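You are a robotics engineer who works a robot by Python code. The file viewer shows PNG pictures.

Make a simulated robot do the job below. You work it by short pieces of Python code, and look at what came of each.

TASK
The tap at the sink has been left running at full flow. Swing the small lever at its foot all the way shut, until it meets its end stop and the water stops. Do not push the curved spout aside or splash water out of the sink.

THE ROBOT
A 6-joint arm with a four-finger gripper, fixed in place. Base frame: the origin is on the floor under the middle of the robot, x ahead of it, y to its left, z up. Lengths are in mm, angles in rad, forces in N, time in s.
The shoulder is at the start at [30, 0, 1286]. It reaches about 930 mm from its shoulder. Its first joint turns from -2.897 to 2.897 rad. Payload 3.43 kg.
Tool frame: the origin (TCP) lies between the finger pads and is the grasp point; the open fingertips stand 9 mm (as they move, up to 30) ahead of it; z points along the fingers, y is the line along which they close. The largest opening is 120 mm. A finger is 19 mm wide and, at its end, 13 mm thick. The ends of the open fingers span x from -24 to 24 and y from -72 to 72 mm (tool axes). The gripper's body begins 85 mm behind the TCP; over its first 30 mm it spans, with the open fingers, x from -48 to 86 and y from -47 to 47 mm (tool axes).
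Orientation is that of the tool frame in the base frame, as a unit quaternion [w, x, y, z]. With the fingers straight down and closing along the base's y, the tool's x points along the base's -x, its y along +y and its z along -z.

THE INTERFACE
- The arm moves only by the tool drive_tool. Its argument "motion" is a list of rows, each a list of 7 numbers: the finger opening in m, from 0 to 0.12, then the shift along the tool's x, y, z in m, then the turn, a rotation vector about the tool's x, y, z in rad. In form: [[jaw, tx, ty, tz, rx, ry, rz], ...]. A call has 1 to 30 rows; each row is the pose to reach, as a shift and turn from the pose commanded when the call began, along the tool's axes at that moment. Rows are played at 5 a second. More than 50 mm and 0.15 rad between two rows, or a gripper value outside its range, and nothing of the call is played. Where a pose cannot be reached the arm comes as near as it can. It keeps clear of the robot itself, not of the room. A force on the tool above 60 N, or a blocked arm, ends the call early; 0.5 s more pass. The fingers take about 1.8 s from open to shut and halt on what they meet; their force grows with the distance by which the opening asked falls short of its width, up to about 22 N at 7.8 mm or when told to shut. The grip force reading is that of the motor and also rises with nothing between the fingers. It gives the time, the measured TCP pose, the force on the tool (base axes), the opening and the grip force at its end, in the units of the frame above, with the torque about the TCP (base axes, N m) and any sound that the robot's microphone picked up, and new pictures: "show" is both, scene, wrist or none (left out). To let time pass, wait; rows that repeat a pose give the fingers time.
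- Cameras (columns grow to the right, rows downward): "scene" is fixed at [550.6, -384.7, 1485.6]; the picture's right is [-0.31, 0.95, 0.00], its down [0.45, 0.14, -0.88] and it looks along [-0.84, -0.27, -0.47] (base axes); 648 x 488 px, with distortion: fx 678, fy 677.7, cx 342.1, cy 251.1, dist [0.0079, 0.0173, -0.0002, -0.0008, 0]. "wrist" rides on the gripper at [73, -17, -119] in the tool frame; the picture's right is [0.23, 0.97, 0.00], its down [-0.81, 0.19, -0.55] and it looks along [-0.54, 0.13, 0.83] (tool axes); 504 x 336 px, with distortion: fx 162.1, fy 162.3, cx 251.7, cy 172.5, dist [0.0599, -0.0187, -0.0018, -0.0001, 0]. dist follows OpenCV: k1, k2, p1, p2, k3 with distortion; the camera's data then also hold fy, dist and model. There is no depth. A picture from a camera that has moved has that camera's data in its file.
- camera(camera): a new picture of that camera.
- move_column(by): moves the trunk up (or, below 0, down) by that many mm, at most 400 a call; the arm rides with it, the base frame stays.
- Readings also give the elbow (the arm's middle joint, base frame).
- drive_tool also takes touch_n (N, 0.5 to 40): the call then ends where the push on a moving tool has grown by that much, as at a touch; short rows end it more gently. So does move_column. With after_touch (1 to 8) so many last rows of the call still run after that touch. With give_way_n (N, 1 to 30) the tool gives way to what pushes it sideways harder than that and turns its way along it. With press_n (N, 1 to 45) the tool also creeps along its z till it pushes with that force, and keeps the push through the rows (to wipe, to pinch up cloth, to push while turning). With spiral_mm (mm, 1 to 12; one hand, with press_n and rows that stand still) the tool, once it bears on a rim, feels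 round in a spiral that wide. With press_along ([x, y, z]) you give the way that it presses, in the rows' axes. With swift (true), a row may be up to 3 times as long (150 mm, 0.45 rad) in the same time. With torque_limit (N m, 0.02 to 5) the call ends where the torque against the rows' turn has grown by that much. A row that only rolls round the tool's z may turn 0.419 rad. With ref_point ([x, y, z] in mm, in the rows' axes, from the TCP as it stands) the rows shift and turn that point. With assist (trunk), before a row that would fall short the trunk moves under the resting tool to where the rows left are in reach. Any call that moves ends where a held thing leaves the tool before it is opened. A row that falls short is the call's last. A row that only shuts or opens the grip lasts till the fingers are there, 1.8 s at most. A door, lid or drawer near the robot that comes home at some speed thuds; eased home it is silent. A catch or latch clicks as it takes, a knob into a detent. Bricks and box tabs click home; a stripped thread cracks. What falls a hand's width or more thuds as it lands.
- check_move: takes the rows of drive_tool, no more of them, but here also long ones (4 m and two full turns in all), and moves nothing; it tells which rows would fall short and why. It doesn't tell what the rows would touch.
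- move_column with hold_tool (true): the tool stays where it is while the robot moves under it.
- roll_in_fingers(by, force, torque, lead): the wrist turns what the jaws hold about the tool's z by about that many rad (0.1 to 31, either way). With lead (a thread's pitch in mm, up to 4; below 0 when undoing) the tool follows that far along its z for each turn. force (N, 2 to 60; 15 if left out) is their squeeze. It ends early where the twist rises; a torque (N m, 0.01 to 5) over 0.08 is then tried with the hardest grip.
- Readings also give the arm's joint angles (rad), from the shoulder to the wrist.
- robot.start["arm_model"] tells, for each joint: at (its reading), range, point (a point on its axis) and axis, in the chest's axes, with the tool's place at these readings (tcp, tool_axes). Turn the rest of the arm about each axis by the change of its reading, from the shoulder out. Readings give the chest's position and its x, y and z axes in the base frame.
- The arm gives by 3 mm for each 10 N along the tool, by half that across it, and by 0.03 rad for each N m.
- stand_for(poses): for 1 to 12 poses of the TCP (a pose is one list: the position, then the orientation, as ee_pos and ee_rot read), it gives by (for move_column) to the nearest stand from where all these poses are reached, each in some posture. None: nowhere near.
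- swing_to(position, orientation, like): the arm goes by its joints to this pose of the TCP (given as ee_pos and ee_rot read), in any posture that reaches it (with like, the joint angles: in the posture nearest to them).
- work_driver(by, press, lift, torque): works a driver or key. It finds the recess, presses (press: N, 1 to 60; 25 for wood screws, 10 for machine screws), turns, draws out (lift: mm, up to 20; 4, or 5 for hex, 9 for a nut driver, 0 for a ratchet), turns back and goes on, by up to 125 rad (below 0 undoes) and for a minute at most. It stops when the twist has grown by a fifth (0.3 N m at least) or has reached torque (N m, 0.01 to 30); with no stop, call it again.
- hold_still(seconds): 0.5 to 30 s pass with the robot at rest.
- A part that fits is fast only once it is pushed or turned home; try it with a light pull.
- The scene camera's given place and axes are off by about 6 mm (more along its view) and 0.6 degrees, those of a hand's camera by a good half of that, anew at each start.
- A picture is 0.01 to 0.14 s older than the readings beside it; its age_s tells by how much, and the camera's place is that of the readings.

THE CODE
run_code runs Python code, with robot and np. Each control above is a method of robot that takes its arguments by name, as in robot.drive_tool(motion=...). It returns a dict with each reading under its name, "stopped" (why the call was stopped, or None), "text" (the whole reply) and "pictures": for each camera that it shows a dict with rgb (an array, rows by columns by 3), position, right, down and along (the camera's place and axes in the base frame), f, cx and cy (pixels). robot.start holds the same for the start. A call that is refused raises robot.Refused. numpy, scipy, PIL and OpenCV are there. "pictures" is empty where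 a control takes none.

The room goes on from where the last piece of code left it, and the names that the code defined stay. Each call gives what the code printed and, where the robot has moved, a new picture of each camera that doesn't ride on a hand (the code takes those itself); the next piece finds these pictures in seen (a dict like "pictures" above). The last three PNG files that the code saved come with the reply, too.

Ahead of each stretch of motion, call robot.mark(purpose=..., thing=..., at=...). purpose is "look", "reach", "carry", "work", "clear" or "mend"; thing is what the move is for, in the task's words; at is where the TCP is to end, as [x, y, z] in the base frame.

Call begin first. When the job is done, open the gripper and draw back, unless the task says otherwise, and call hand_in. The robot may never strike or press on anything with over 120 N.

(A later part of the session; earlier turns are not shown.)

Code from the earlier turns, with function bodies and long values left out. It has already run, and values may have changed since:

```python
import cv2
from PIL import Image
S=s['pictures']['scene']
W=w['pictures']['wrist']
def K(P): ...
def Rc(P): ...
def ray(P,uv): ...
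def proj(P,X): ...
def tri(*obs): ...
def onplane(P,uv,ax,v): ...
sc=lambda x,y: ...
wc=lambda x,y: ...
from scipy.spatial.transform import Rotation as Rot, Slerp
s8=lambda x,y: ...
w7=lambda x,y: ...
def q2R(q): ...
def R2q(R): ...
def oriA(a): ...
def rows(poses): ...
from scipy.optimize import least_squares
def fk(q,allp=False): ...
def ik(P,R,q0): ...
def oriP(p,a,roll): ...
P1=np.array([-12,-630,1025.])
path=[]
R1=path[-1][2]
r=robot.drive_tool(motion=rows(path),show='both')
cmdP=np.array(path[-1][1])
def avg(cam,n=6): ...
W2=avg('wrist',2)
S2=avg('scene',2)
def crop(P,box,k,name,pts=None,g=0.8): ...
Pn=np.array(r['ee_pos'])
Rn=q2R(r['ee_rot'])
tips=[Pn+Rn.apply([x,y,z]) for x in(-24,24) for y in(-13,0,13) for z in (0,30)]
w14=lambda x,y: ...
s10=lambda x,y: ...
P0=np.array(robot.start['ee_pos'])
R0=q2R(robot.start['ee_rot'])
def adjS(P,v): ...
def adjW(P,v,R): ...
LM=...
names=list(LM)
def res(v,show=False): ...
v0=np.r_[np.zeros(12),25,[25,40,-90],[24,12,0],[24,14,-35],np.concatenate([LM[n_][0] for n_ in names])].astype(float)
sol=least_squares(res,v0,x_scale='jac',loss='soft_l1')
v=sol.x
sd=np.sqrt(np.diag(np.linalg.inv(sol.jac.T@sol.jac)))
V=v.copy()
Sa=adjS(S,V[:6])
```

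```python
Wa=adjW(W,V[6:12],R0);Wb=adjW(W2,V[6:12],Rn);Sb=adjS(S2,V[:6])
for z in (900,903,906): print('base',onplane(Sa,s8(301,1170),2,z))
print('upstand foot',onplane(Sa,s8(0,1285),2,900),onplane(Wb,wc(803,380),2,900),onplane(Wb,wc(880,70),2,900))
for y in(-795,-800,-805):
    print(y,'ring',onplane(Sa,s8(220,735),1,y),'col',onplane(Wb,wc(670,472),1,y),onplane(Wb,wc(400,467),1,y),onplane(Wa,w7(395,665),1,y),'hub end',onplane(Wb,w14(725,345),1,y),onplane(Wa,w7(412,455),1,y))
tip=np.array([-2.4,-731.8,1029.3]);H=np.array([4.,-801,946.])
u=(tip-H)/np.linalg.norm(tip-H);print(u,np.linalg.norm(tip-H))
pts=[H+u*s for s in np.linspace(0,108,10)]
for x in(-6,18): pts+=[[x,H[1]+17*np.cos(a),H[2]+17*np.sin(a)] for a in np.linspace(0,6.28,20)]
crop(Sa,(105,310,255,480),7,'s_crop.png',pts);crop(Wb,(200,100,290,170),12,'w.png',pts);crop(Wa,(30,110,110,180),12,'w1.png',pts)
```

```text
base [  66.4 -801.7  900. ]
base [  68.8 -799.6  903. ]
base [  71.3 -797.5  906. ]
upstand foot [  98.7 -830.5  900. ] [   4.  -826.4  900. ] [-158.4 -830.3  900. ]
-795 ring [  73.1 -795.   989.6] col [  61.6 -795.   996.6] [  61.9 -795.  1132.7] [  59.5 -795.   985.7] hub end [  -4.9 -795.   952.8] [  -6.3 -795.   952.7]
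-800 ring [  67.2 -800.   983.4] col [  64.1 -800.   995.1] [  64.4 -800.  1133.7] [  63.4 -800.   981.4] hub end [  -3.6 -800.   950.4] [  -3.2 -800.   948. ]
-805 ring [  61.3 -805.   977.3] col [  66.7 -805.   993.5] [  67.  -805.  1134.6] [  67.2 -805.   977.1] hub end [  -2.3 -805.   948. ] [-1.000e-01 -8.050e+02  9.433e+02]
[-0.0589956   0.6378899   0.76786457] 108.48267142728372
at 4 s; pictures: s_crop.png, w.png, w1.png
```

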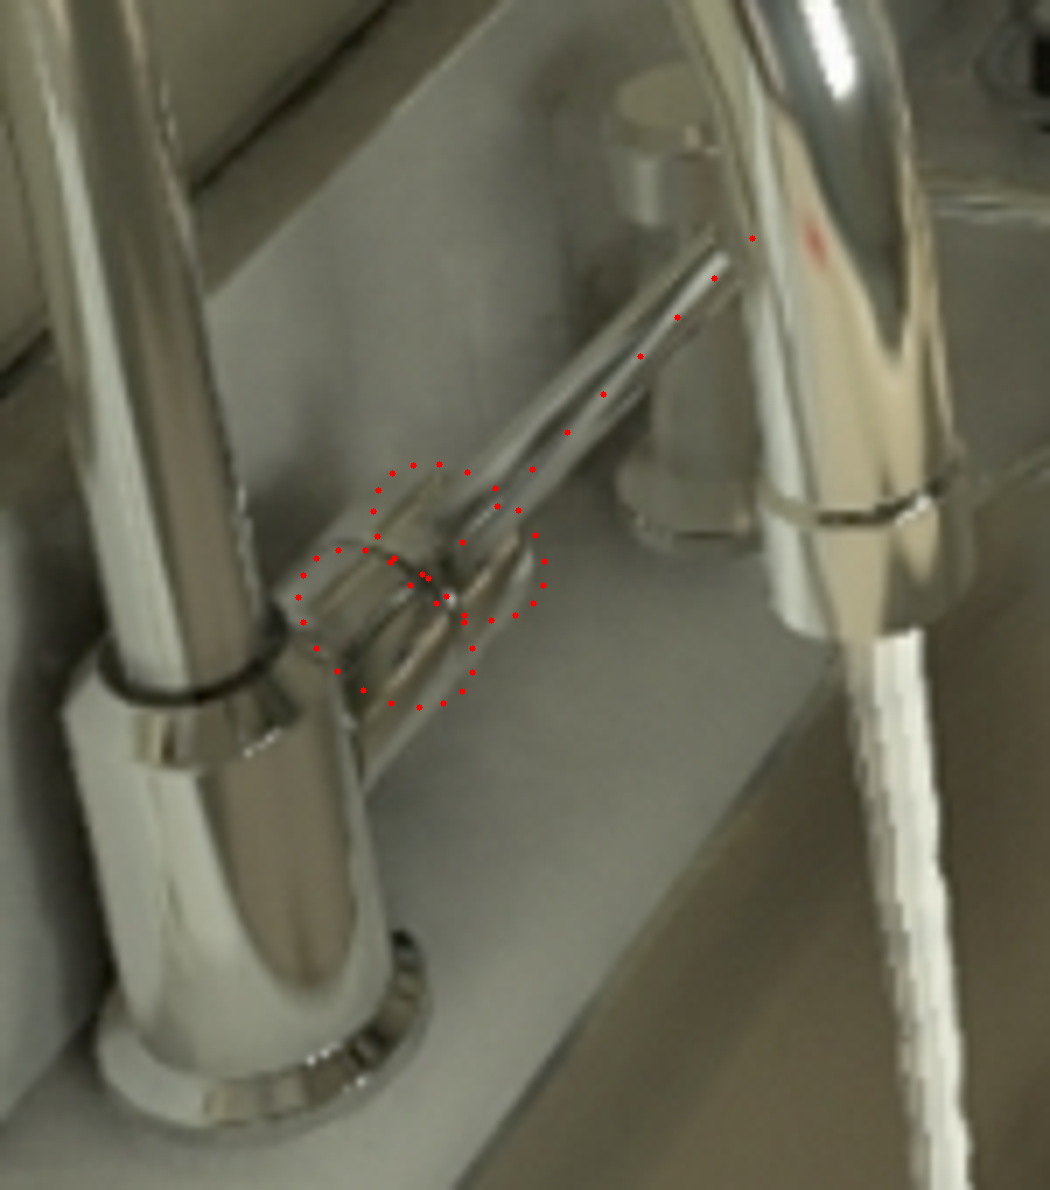

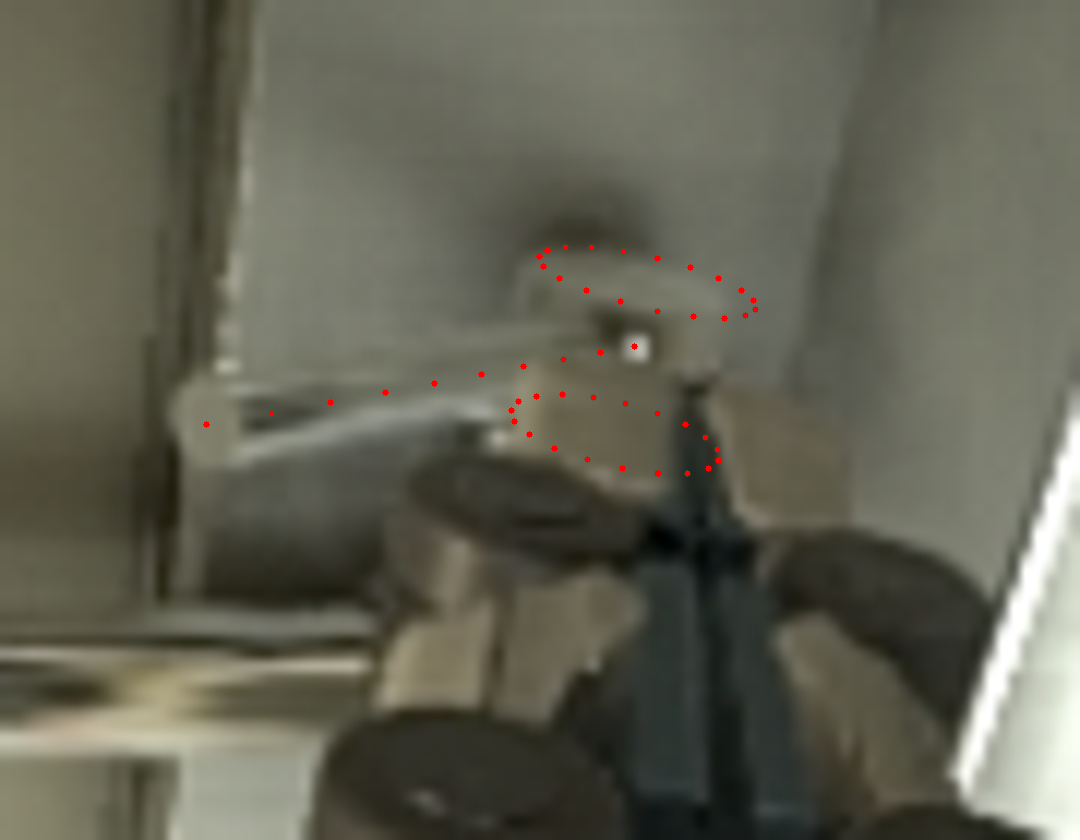

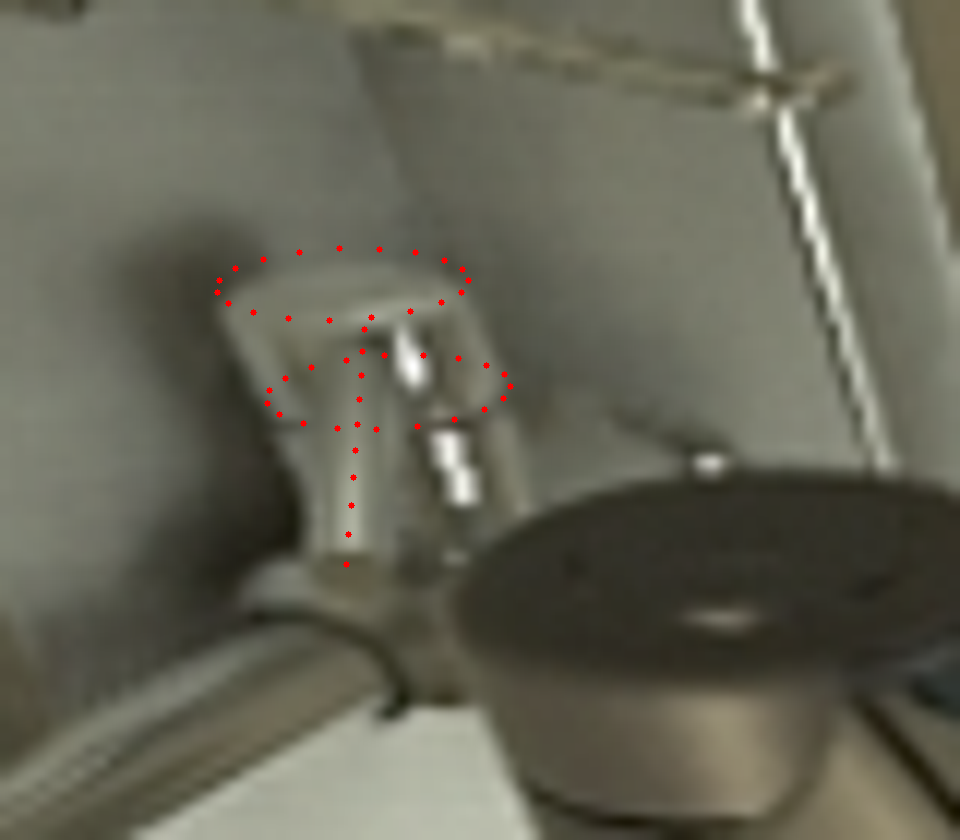

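```python
H=np.array([0.0,-802,948.]);C=np.array([-14.5,-11,27.])
def arc(th,rr=85):
    t=np.radians(th);return H+rr*np.array([0,np.sin(t),np.cos(t)])+5.5*np.array([0,np.cos(t),-np.sin(t)])-R1.apply(C)
pre=arc(47);c=pre+np.array([0,30,-2.])
app=[]
for i in range(1,7):
    t=i/6;t=t*t*(3-2*t);app.append((0,(1-t)**2*cmdP+2*t*(1-t)*c+t*t*pre,R1))
ths=list(np.arange(44,7,-3.))+[6,4.5,3,1.5,0,-1.5,-3,-4.5,-6]
sw=[(0,arc(t),R1) for t in ths]
ck=robot.check_move(motion=rows(app+sw))['text'];print(ck)
if 'every row' in ck:
    robot.mark(purpose='reach',thing='the small lever of the tap',at=[float(x) for x in pre])
    r=robot.drive_tool(motion=rows(app));print(r['ee_pos'],pre,r['wrist_force'],r['stopped']);cmdP=pre
    if r['stopped'] is None and np.linalg.norm(r['wrist_force'])<5:
        robot.mark(purpose='work',thing='the small lever of the tap',at=[float(x) for x in arc(0)])
        r=robot.drive_tool(motion=rows(sw),touch_n=12,show='both');print(r['text'],arc(0))
        Pn=np.array(r['ee_pos']);Rn=q2R(r['ee_rot'])
        W3=adjW(avg('wrist',1),V[6:12],Rn);S3=adjS(avg('scene',1),V[:6])
        crop(W3,(160,70,330,200),7,'w.png');crop(S3,(90,250,310,488),5,'s_crop.png')
```

```text
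every row is in reach
[-11.9, -706.7, 1000.1] [ -12.49690454 -706.01618404 1001.86277087] [-0.2, 0.2, -1.1] None
time_s: 10.8
ee_pos: [-13.2, -766.4, 1033.3]
ee_rot: [-0.016, 0.026, 0.83, -0.557]
wrist_force: [0.6, 5.4, 0.2]
ft_torque: [-0.02, 0.06, 0.09]
grip_width: 0.1
grasp_force: 17.9
joint angles: [1.623, 1.175, 0.0, 1.429, 0.014, -0.644, -1.578]
elbow: [13.9, -339.3, 1387.0]
joints allow a turn about the tool's z of: [4.538, -1.396]
trunk travel left (down, up): [-197.0, 243.0]
chest position: [0.1, 0.5, 1286.3]
chest axes: [[1.0, 0.0, 0.0001], [0.0, 1.0, -0.0005], [-0.0001, 0.0005, 1.0]]
stopped in row 22: the force on the tool changed by as much as was asked; the commanded pose now lies on the row's line, as far along as the tool got [ -12.49690454 -766.43223965 1032.91535562]
at 11 s; pictures: scene, w.png, s_crop.png
```

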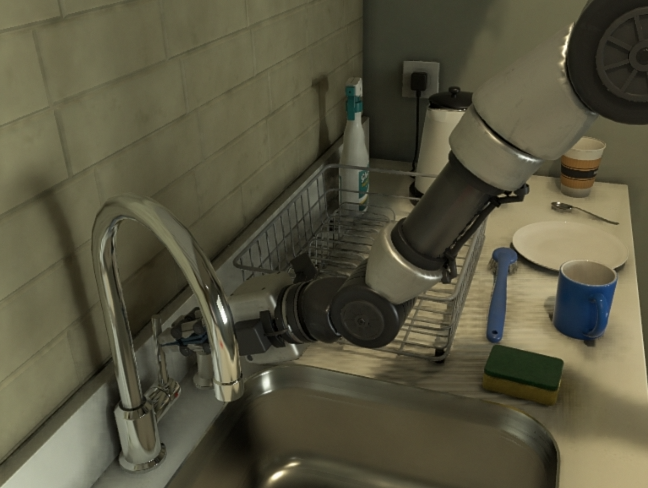

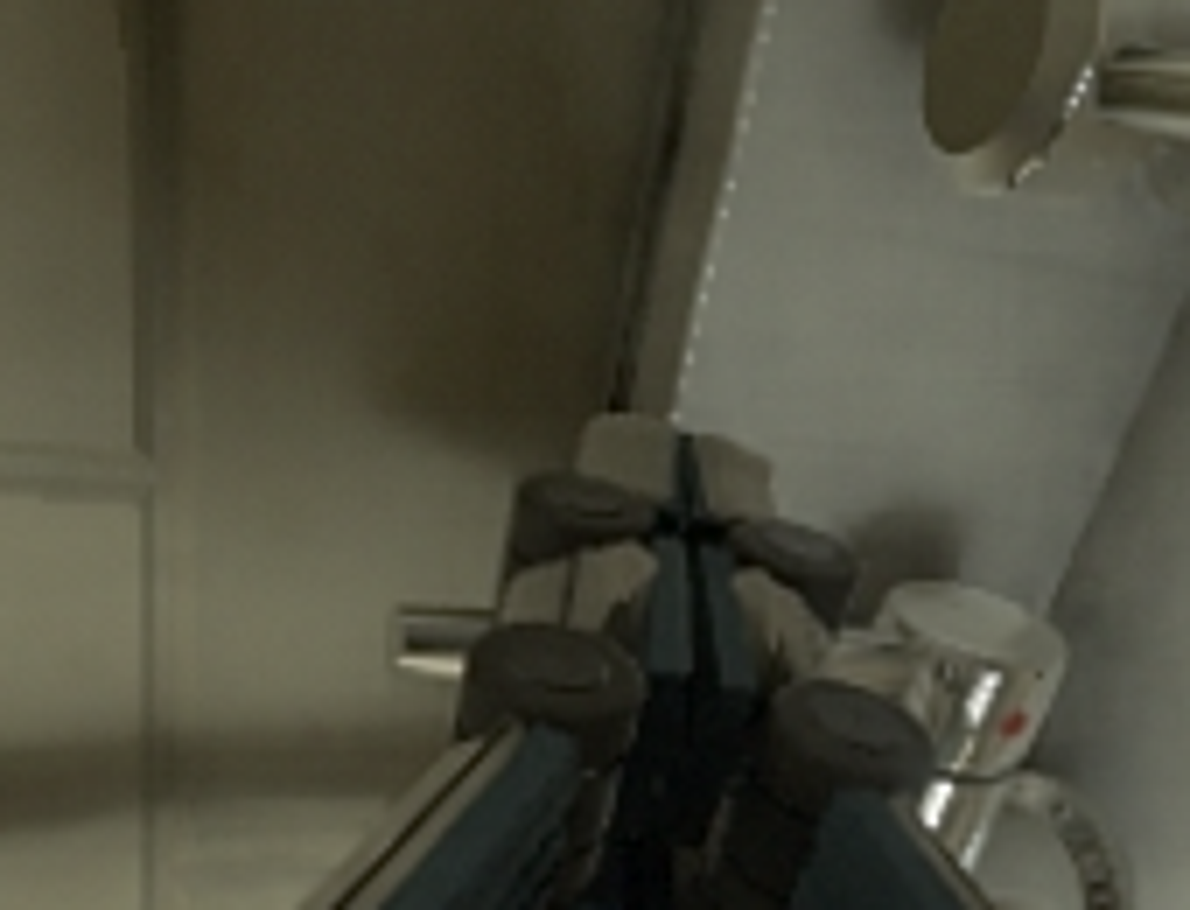

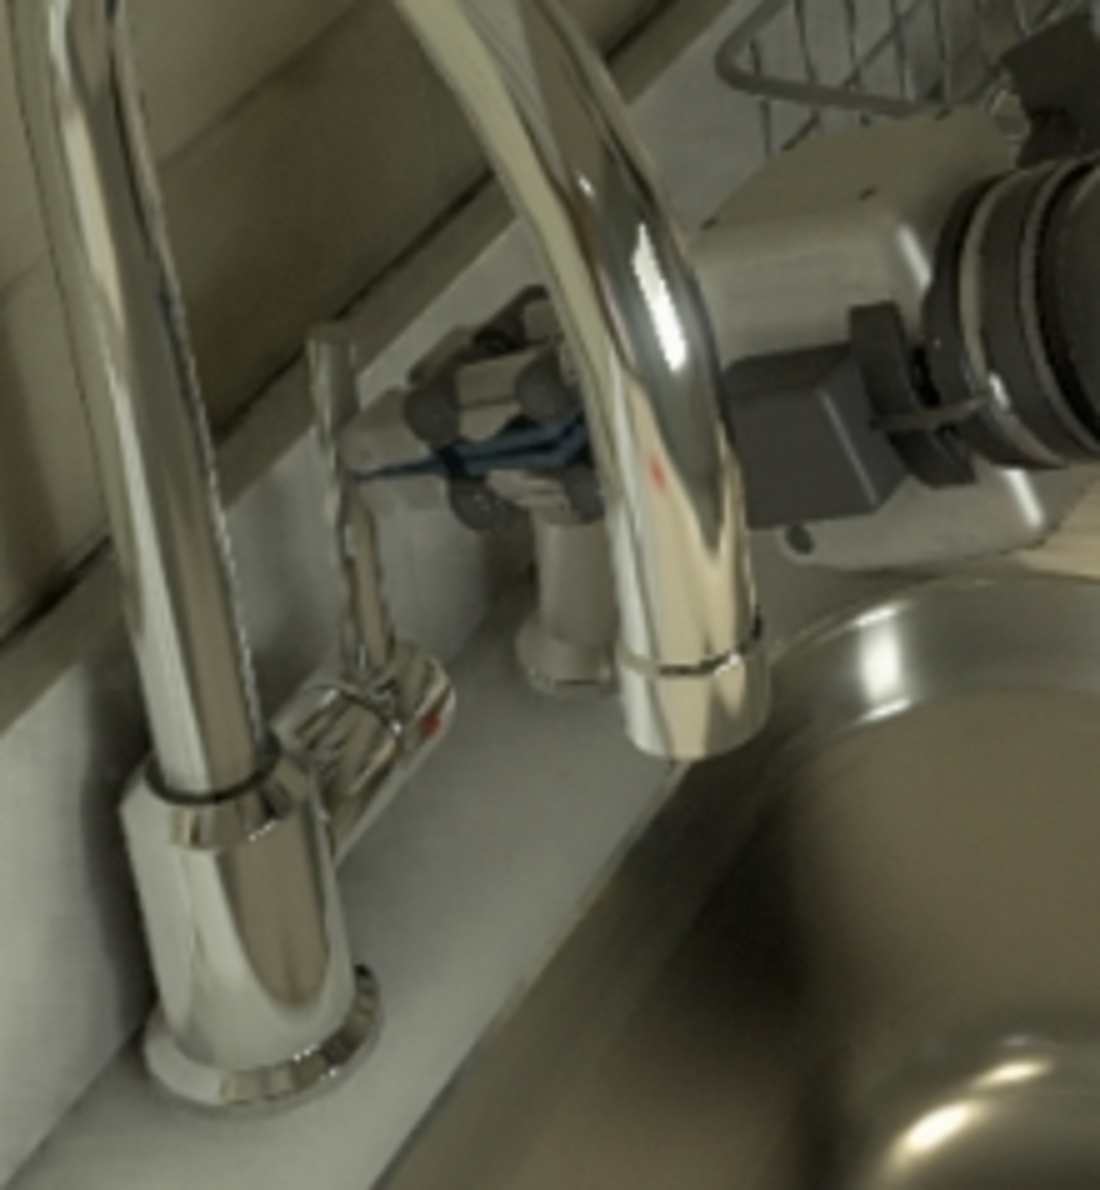

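```python
s5=lambda x,y:(90+(x+.5)/5-.5,250+(y+.5)/5-.5)
w7b=lambda x,y:(160+(x+.5)/7-.5,70+(y+.5)/7-.5)
t_,e=tri((S3,s5(331,332)),(W3,w7b(395,640)));b_,e2=tri((S3,s5(368,668)),(W3,w7b(890,660)))
print(t_,e,b_,e2,np.degrees(np.arctan2(t_[1]-b_[1],t_[2]-b_[2])))
crop(S3,(90,250,310,488),5,'s_crop.png',[[3,-802,z] for z in range(948,1060,12)]+[[65,-802,z] for z in range(900,1200,20)])
```

```text
[-6.0000e-01 -8.0040e+02  1.0539e+03] [0.4, 0.4] [   5.5 -802.2  962.1] [1.5, 1.5] 1.1233027140754708
at 11 s; pictures: s_crop.png
```

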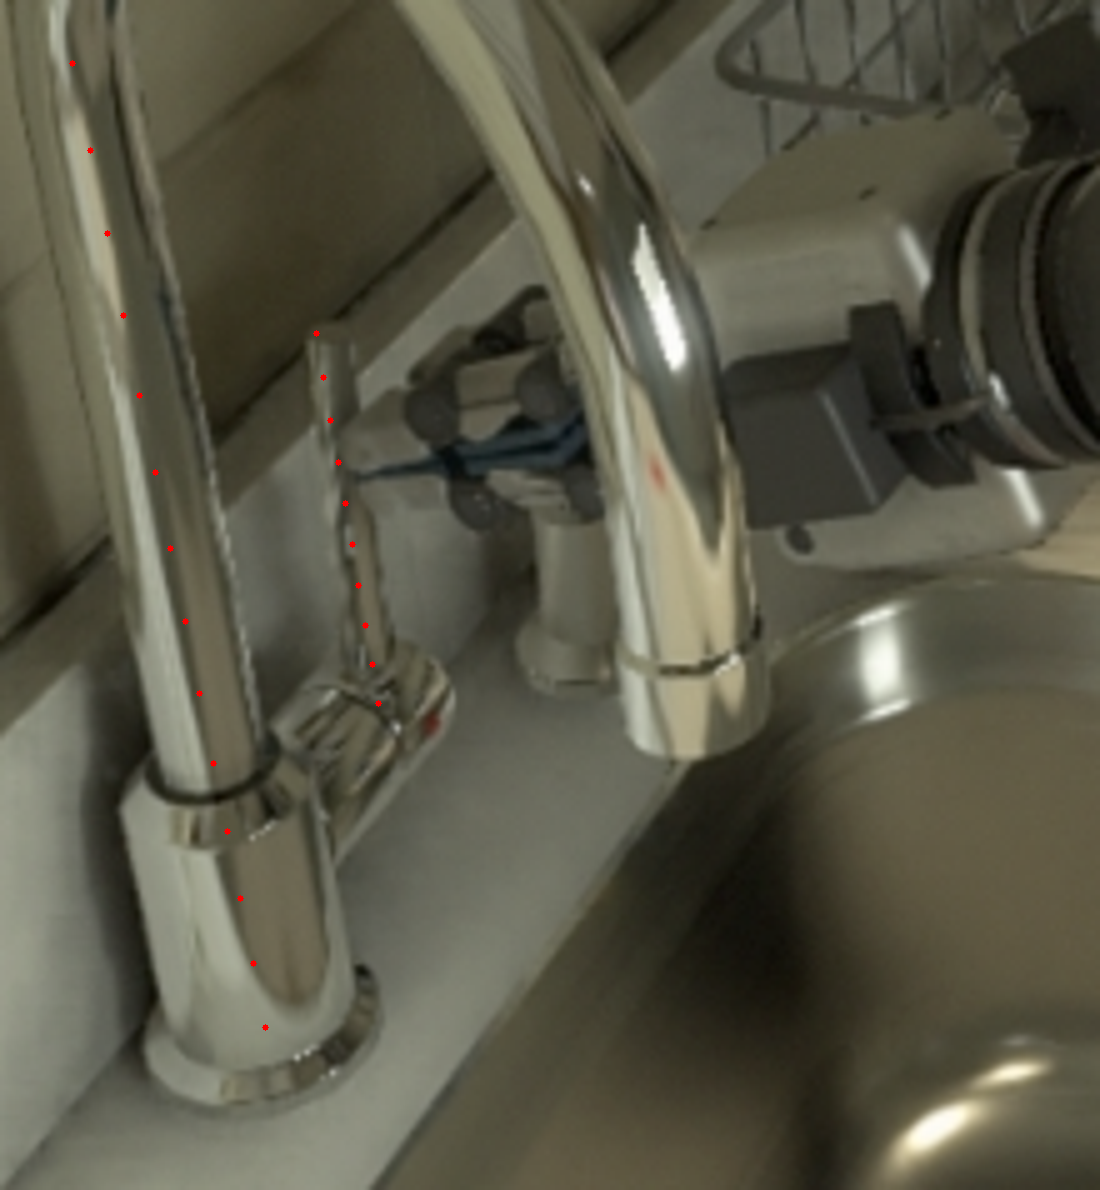

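```python
ims=[]
for i in range(8):
    q_=robot.camera(camera='scene');ims.append(q_['pictures']['scene']['rgb'][375:488,208:262])
print(q_['text'])
Image.fromarray(np.hstack(ims)).resize((54*8*4,113*4),Image.BICUBIC).save('drip.png')
```

```text
taken
at 11 s; pictures: drip.png
```

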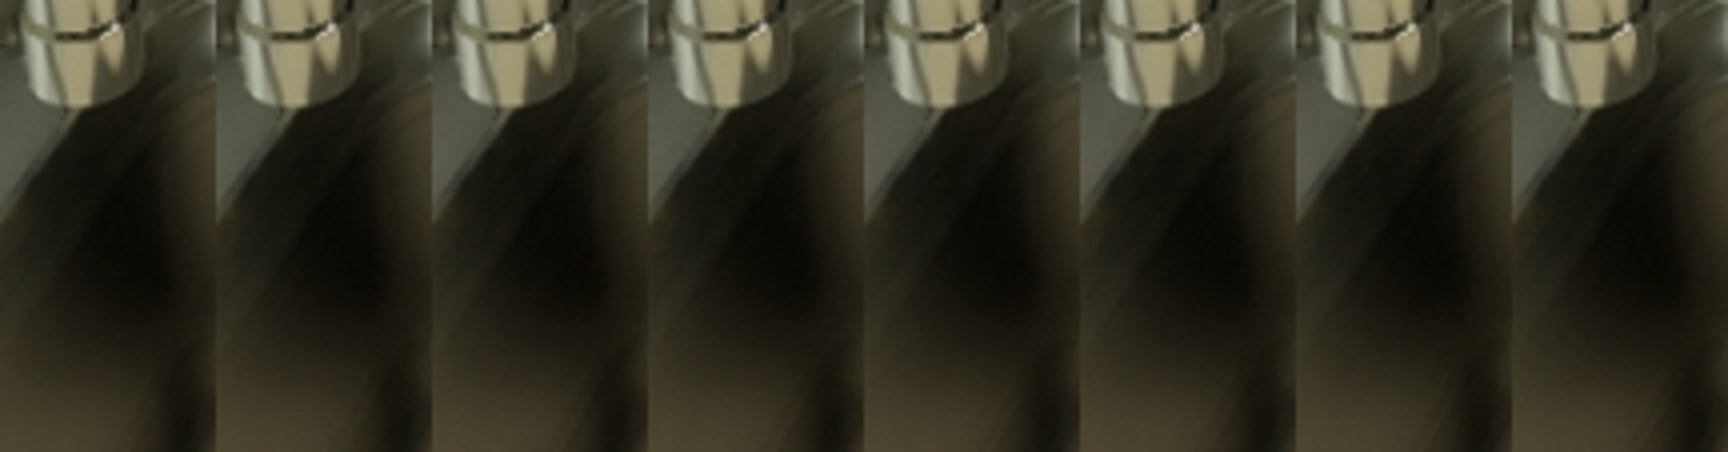

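```python
cmdP=Pn.copy()
robot.mark(purpose='work',thing='the small lever of the tap',at=[float(x) for x in Pn+[0,-1,0]])
r=robot.drive_tool(motion=rows([(0,Pn+[0,-2.5,0],R1),(0,Pn+[0,-4.5,0],R1)]),show='both');print(r['text'])
cmdP=Pn+[0,-4.5,0]
S4=adjS(avg('scene',1),V[:6])
Image.fromarray(np.hstack([P['rgb'][305:405,140:200] for P in (S3,S4)])).resize((1200,1000),Image.BICUBIC).save('cmp.png')
```

```text
time_s: 11.6
ee_pos: [-13.3, -767.7, 1032.7]
ee_rot: [-0.016, 0.027, 0.829, -0.558]
wrist_force: [-0.2, 12.5, -0.3]
ft_torque: [-0.03, 0.04, 0.12]
grip_width: 0.1
grasp_force: 18.3
joint angles: [1.623, 1.18, 0.0, 1.421, 0.014, -0.642, -1.576]
elbow: [9.5, -339.2, 1387.3]
joints allow a turn about the tool's z of: [4.538, -1.396]
trunk travel left (down, up): [-197.0, 243.0]
chest position: [0.8, 1.4, 1285.8]
chest axes: [[1.0, 0.0, -0.0001], [0.0, 1.0, -0.0012], [0.0001, 0.0012, 1.0]]
at 12 s; pictures: scene, cmp.png
```

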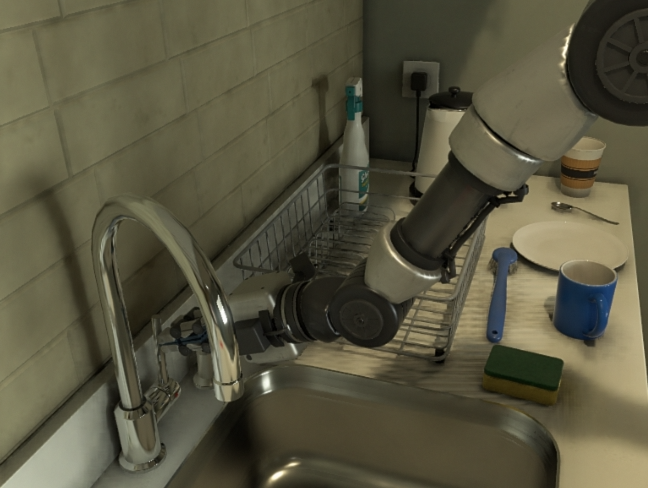

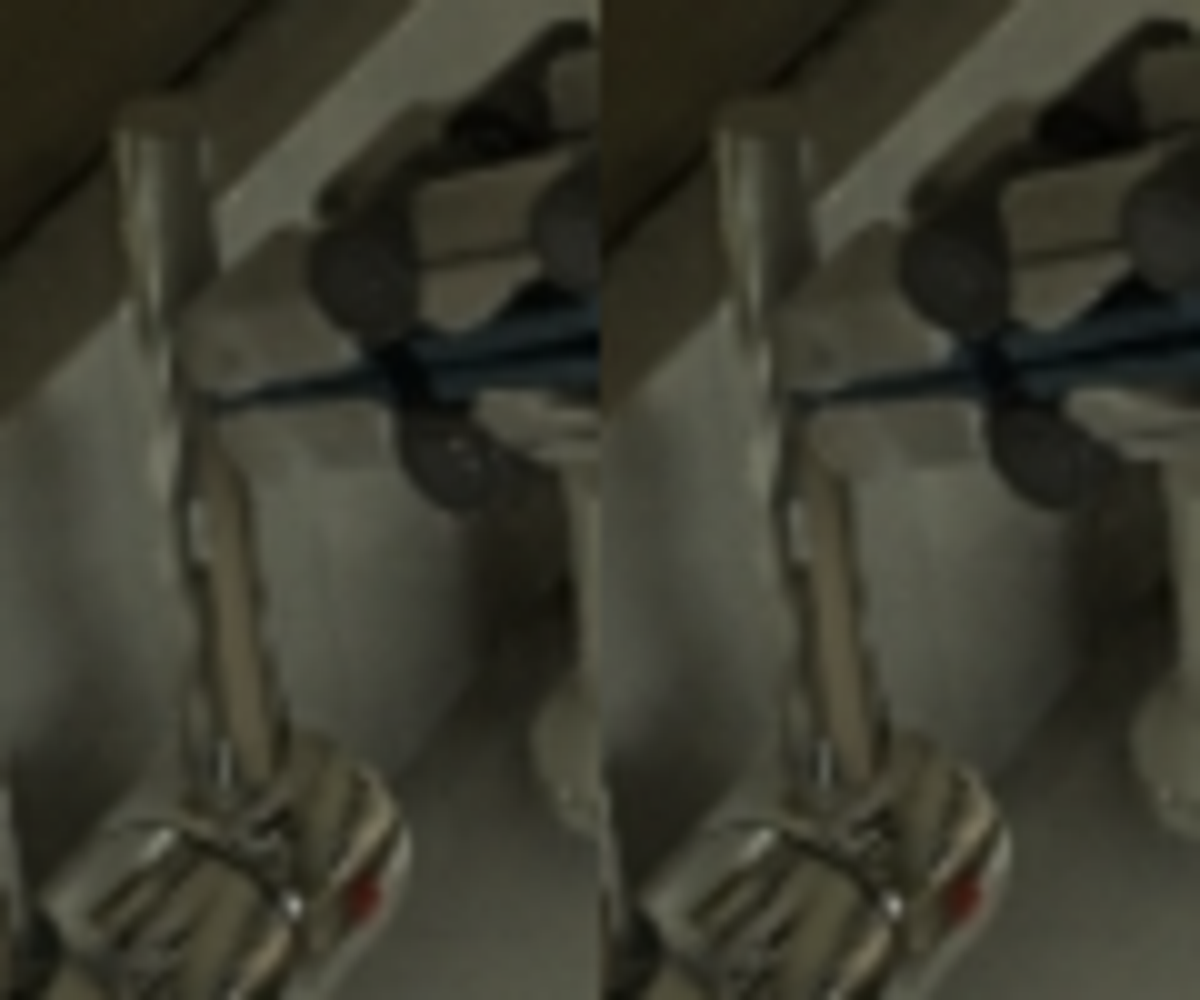

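```python
end=np.array([-10,-610,1105.]);N=12;back=[]
for i in range(1,N+1):
    t=i/N;t=t*t*(3-2*t);back.append((0.12*min(1,max(0,(i-2)/9)),cmdP+(end-cmdP)*t,R1))
ck=robot.check_move(motion=rows(back))['text'];print(ck)
if 'every row' in ck:
    robot.mark(purpose='clear',thing='the small lever of the tap',at=[float(x) for x in end])
    r=robot.drive_tool(motion=rows(back),show='both');print(r['text'])
    S5=avg('scene',1);W5=avg('wrist',1)
    Image.fromarray(np.hstack([P['rgb'][185:488,80:300] for P in (S,S4,S5)])).resize((1650,758),Image.BICUBIC).save('cmp.png')
    Image.fromarray(W5['rgb']).resize((1512,1008),Image.LANCZOS).save('w.png')
```

```text
every row is in reach
time_s: 14.3
ee_pos: [-8.6, -615.5, 1104.4]
ee_rot: [-0.018, 0.03, 0.829, -0.557]
wrist_force: [0.7, 0.7, 0.8]
ft_torque: [0.0, -0.02, -0.02]
grip_width: 119.7
grasp_force: 0.0
joint angles: [1.632, 0.796, 0.0, 2.124, 0.009, -0.963, -1.569]
elbow: [13.3, -280.9, 1508.3]
joints allow a turn about the tool's z of: [4.538, -1.396]
trunk travel left (down, up): [-197.0, 243.0]
chest position: [0.7, -0.3, 1286.2]
chest axes: [[1.0, 0.0, 0.0], [0.0, 1.0, 0.0], [0.0, 0.0, 1.0]]
at 14 s; pictures: scene, cmp.png, w.png
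```

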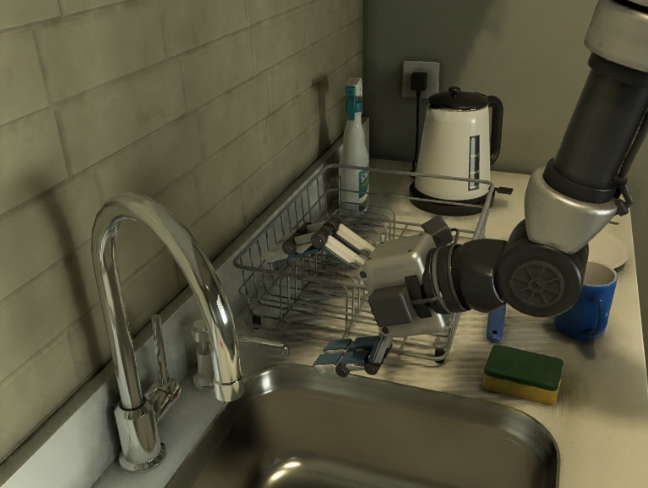

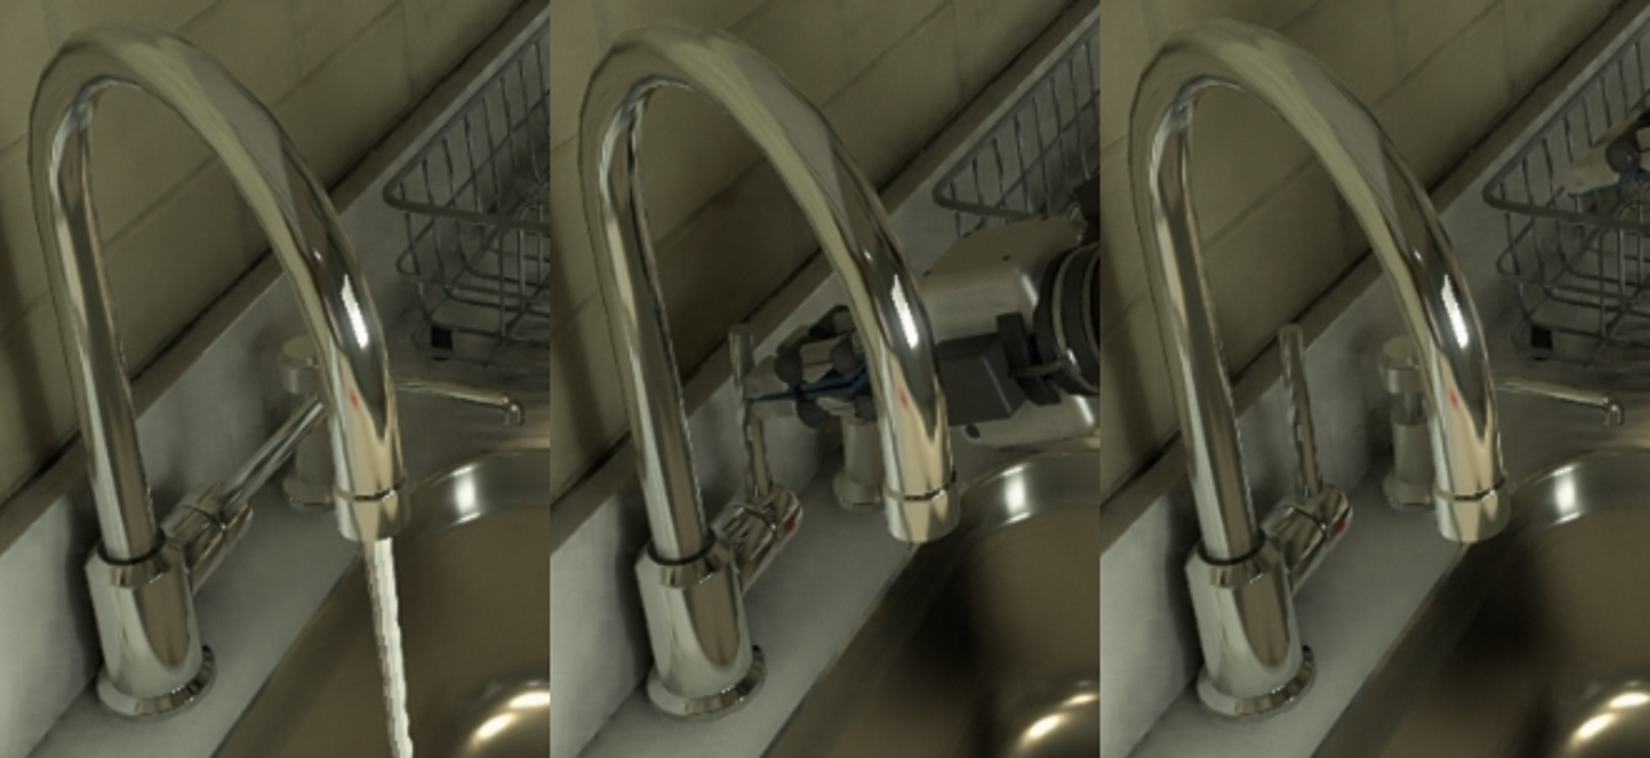

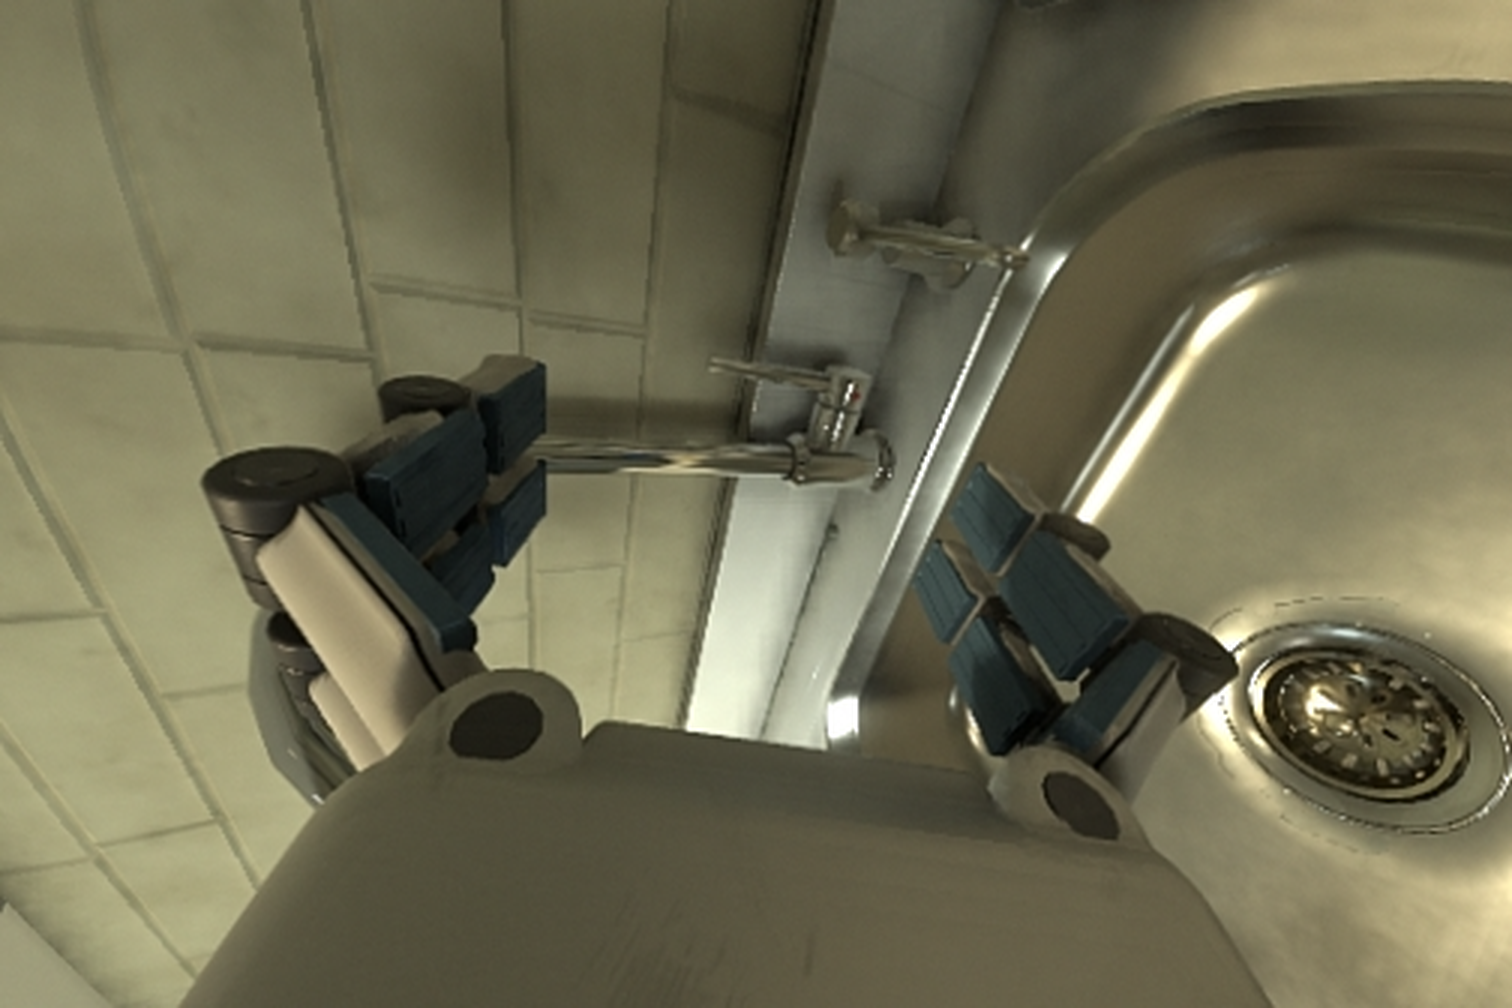

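Request:
hand_in()

```text
Handed in.
```

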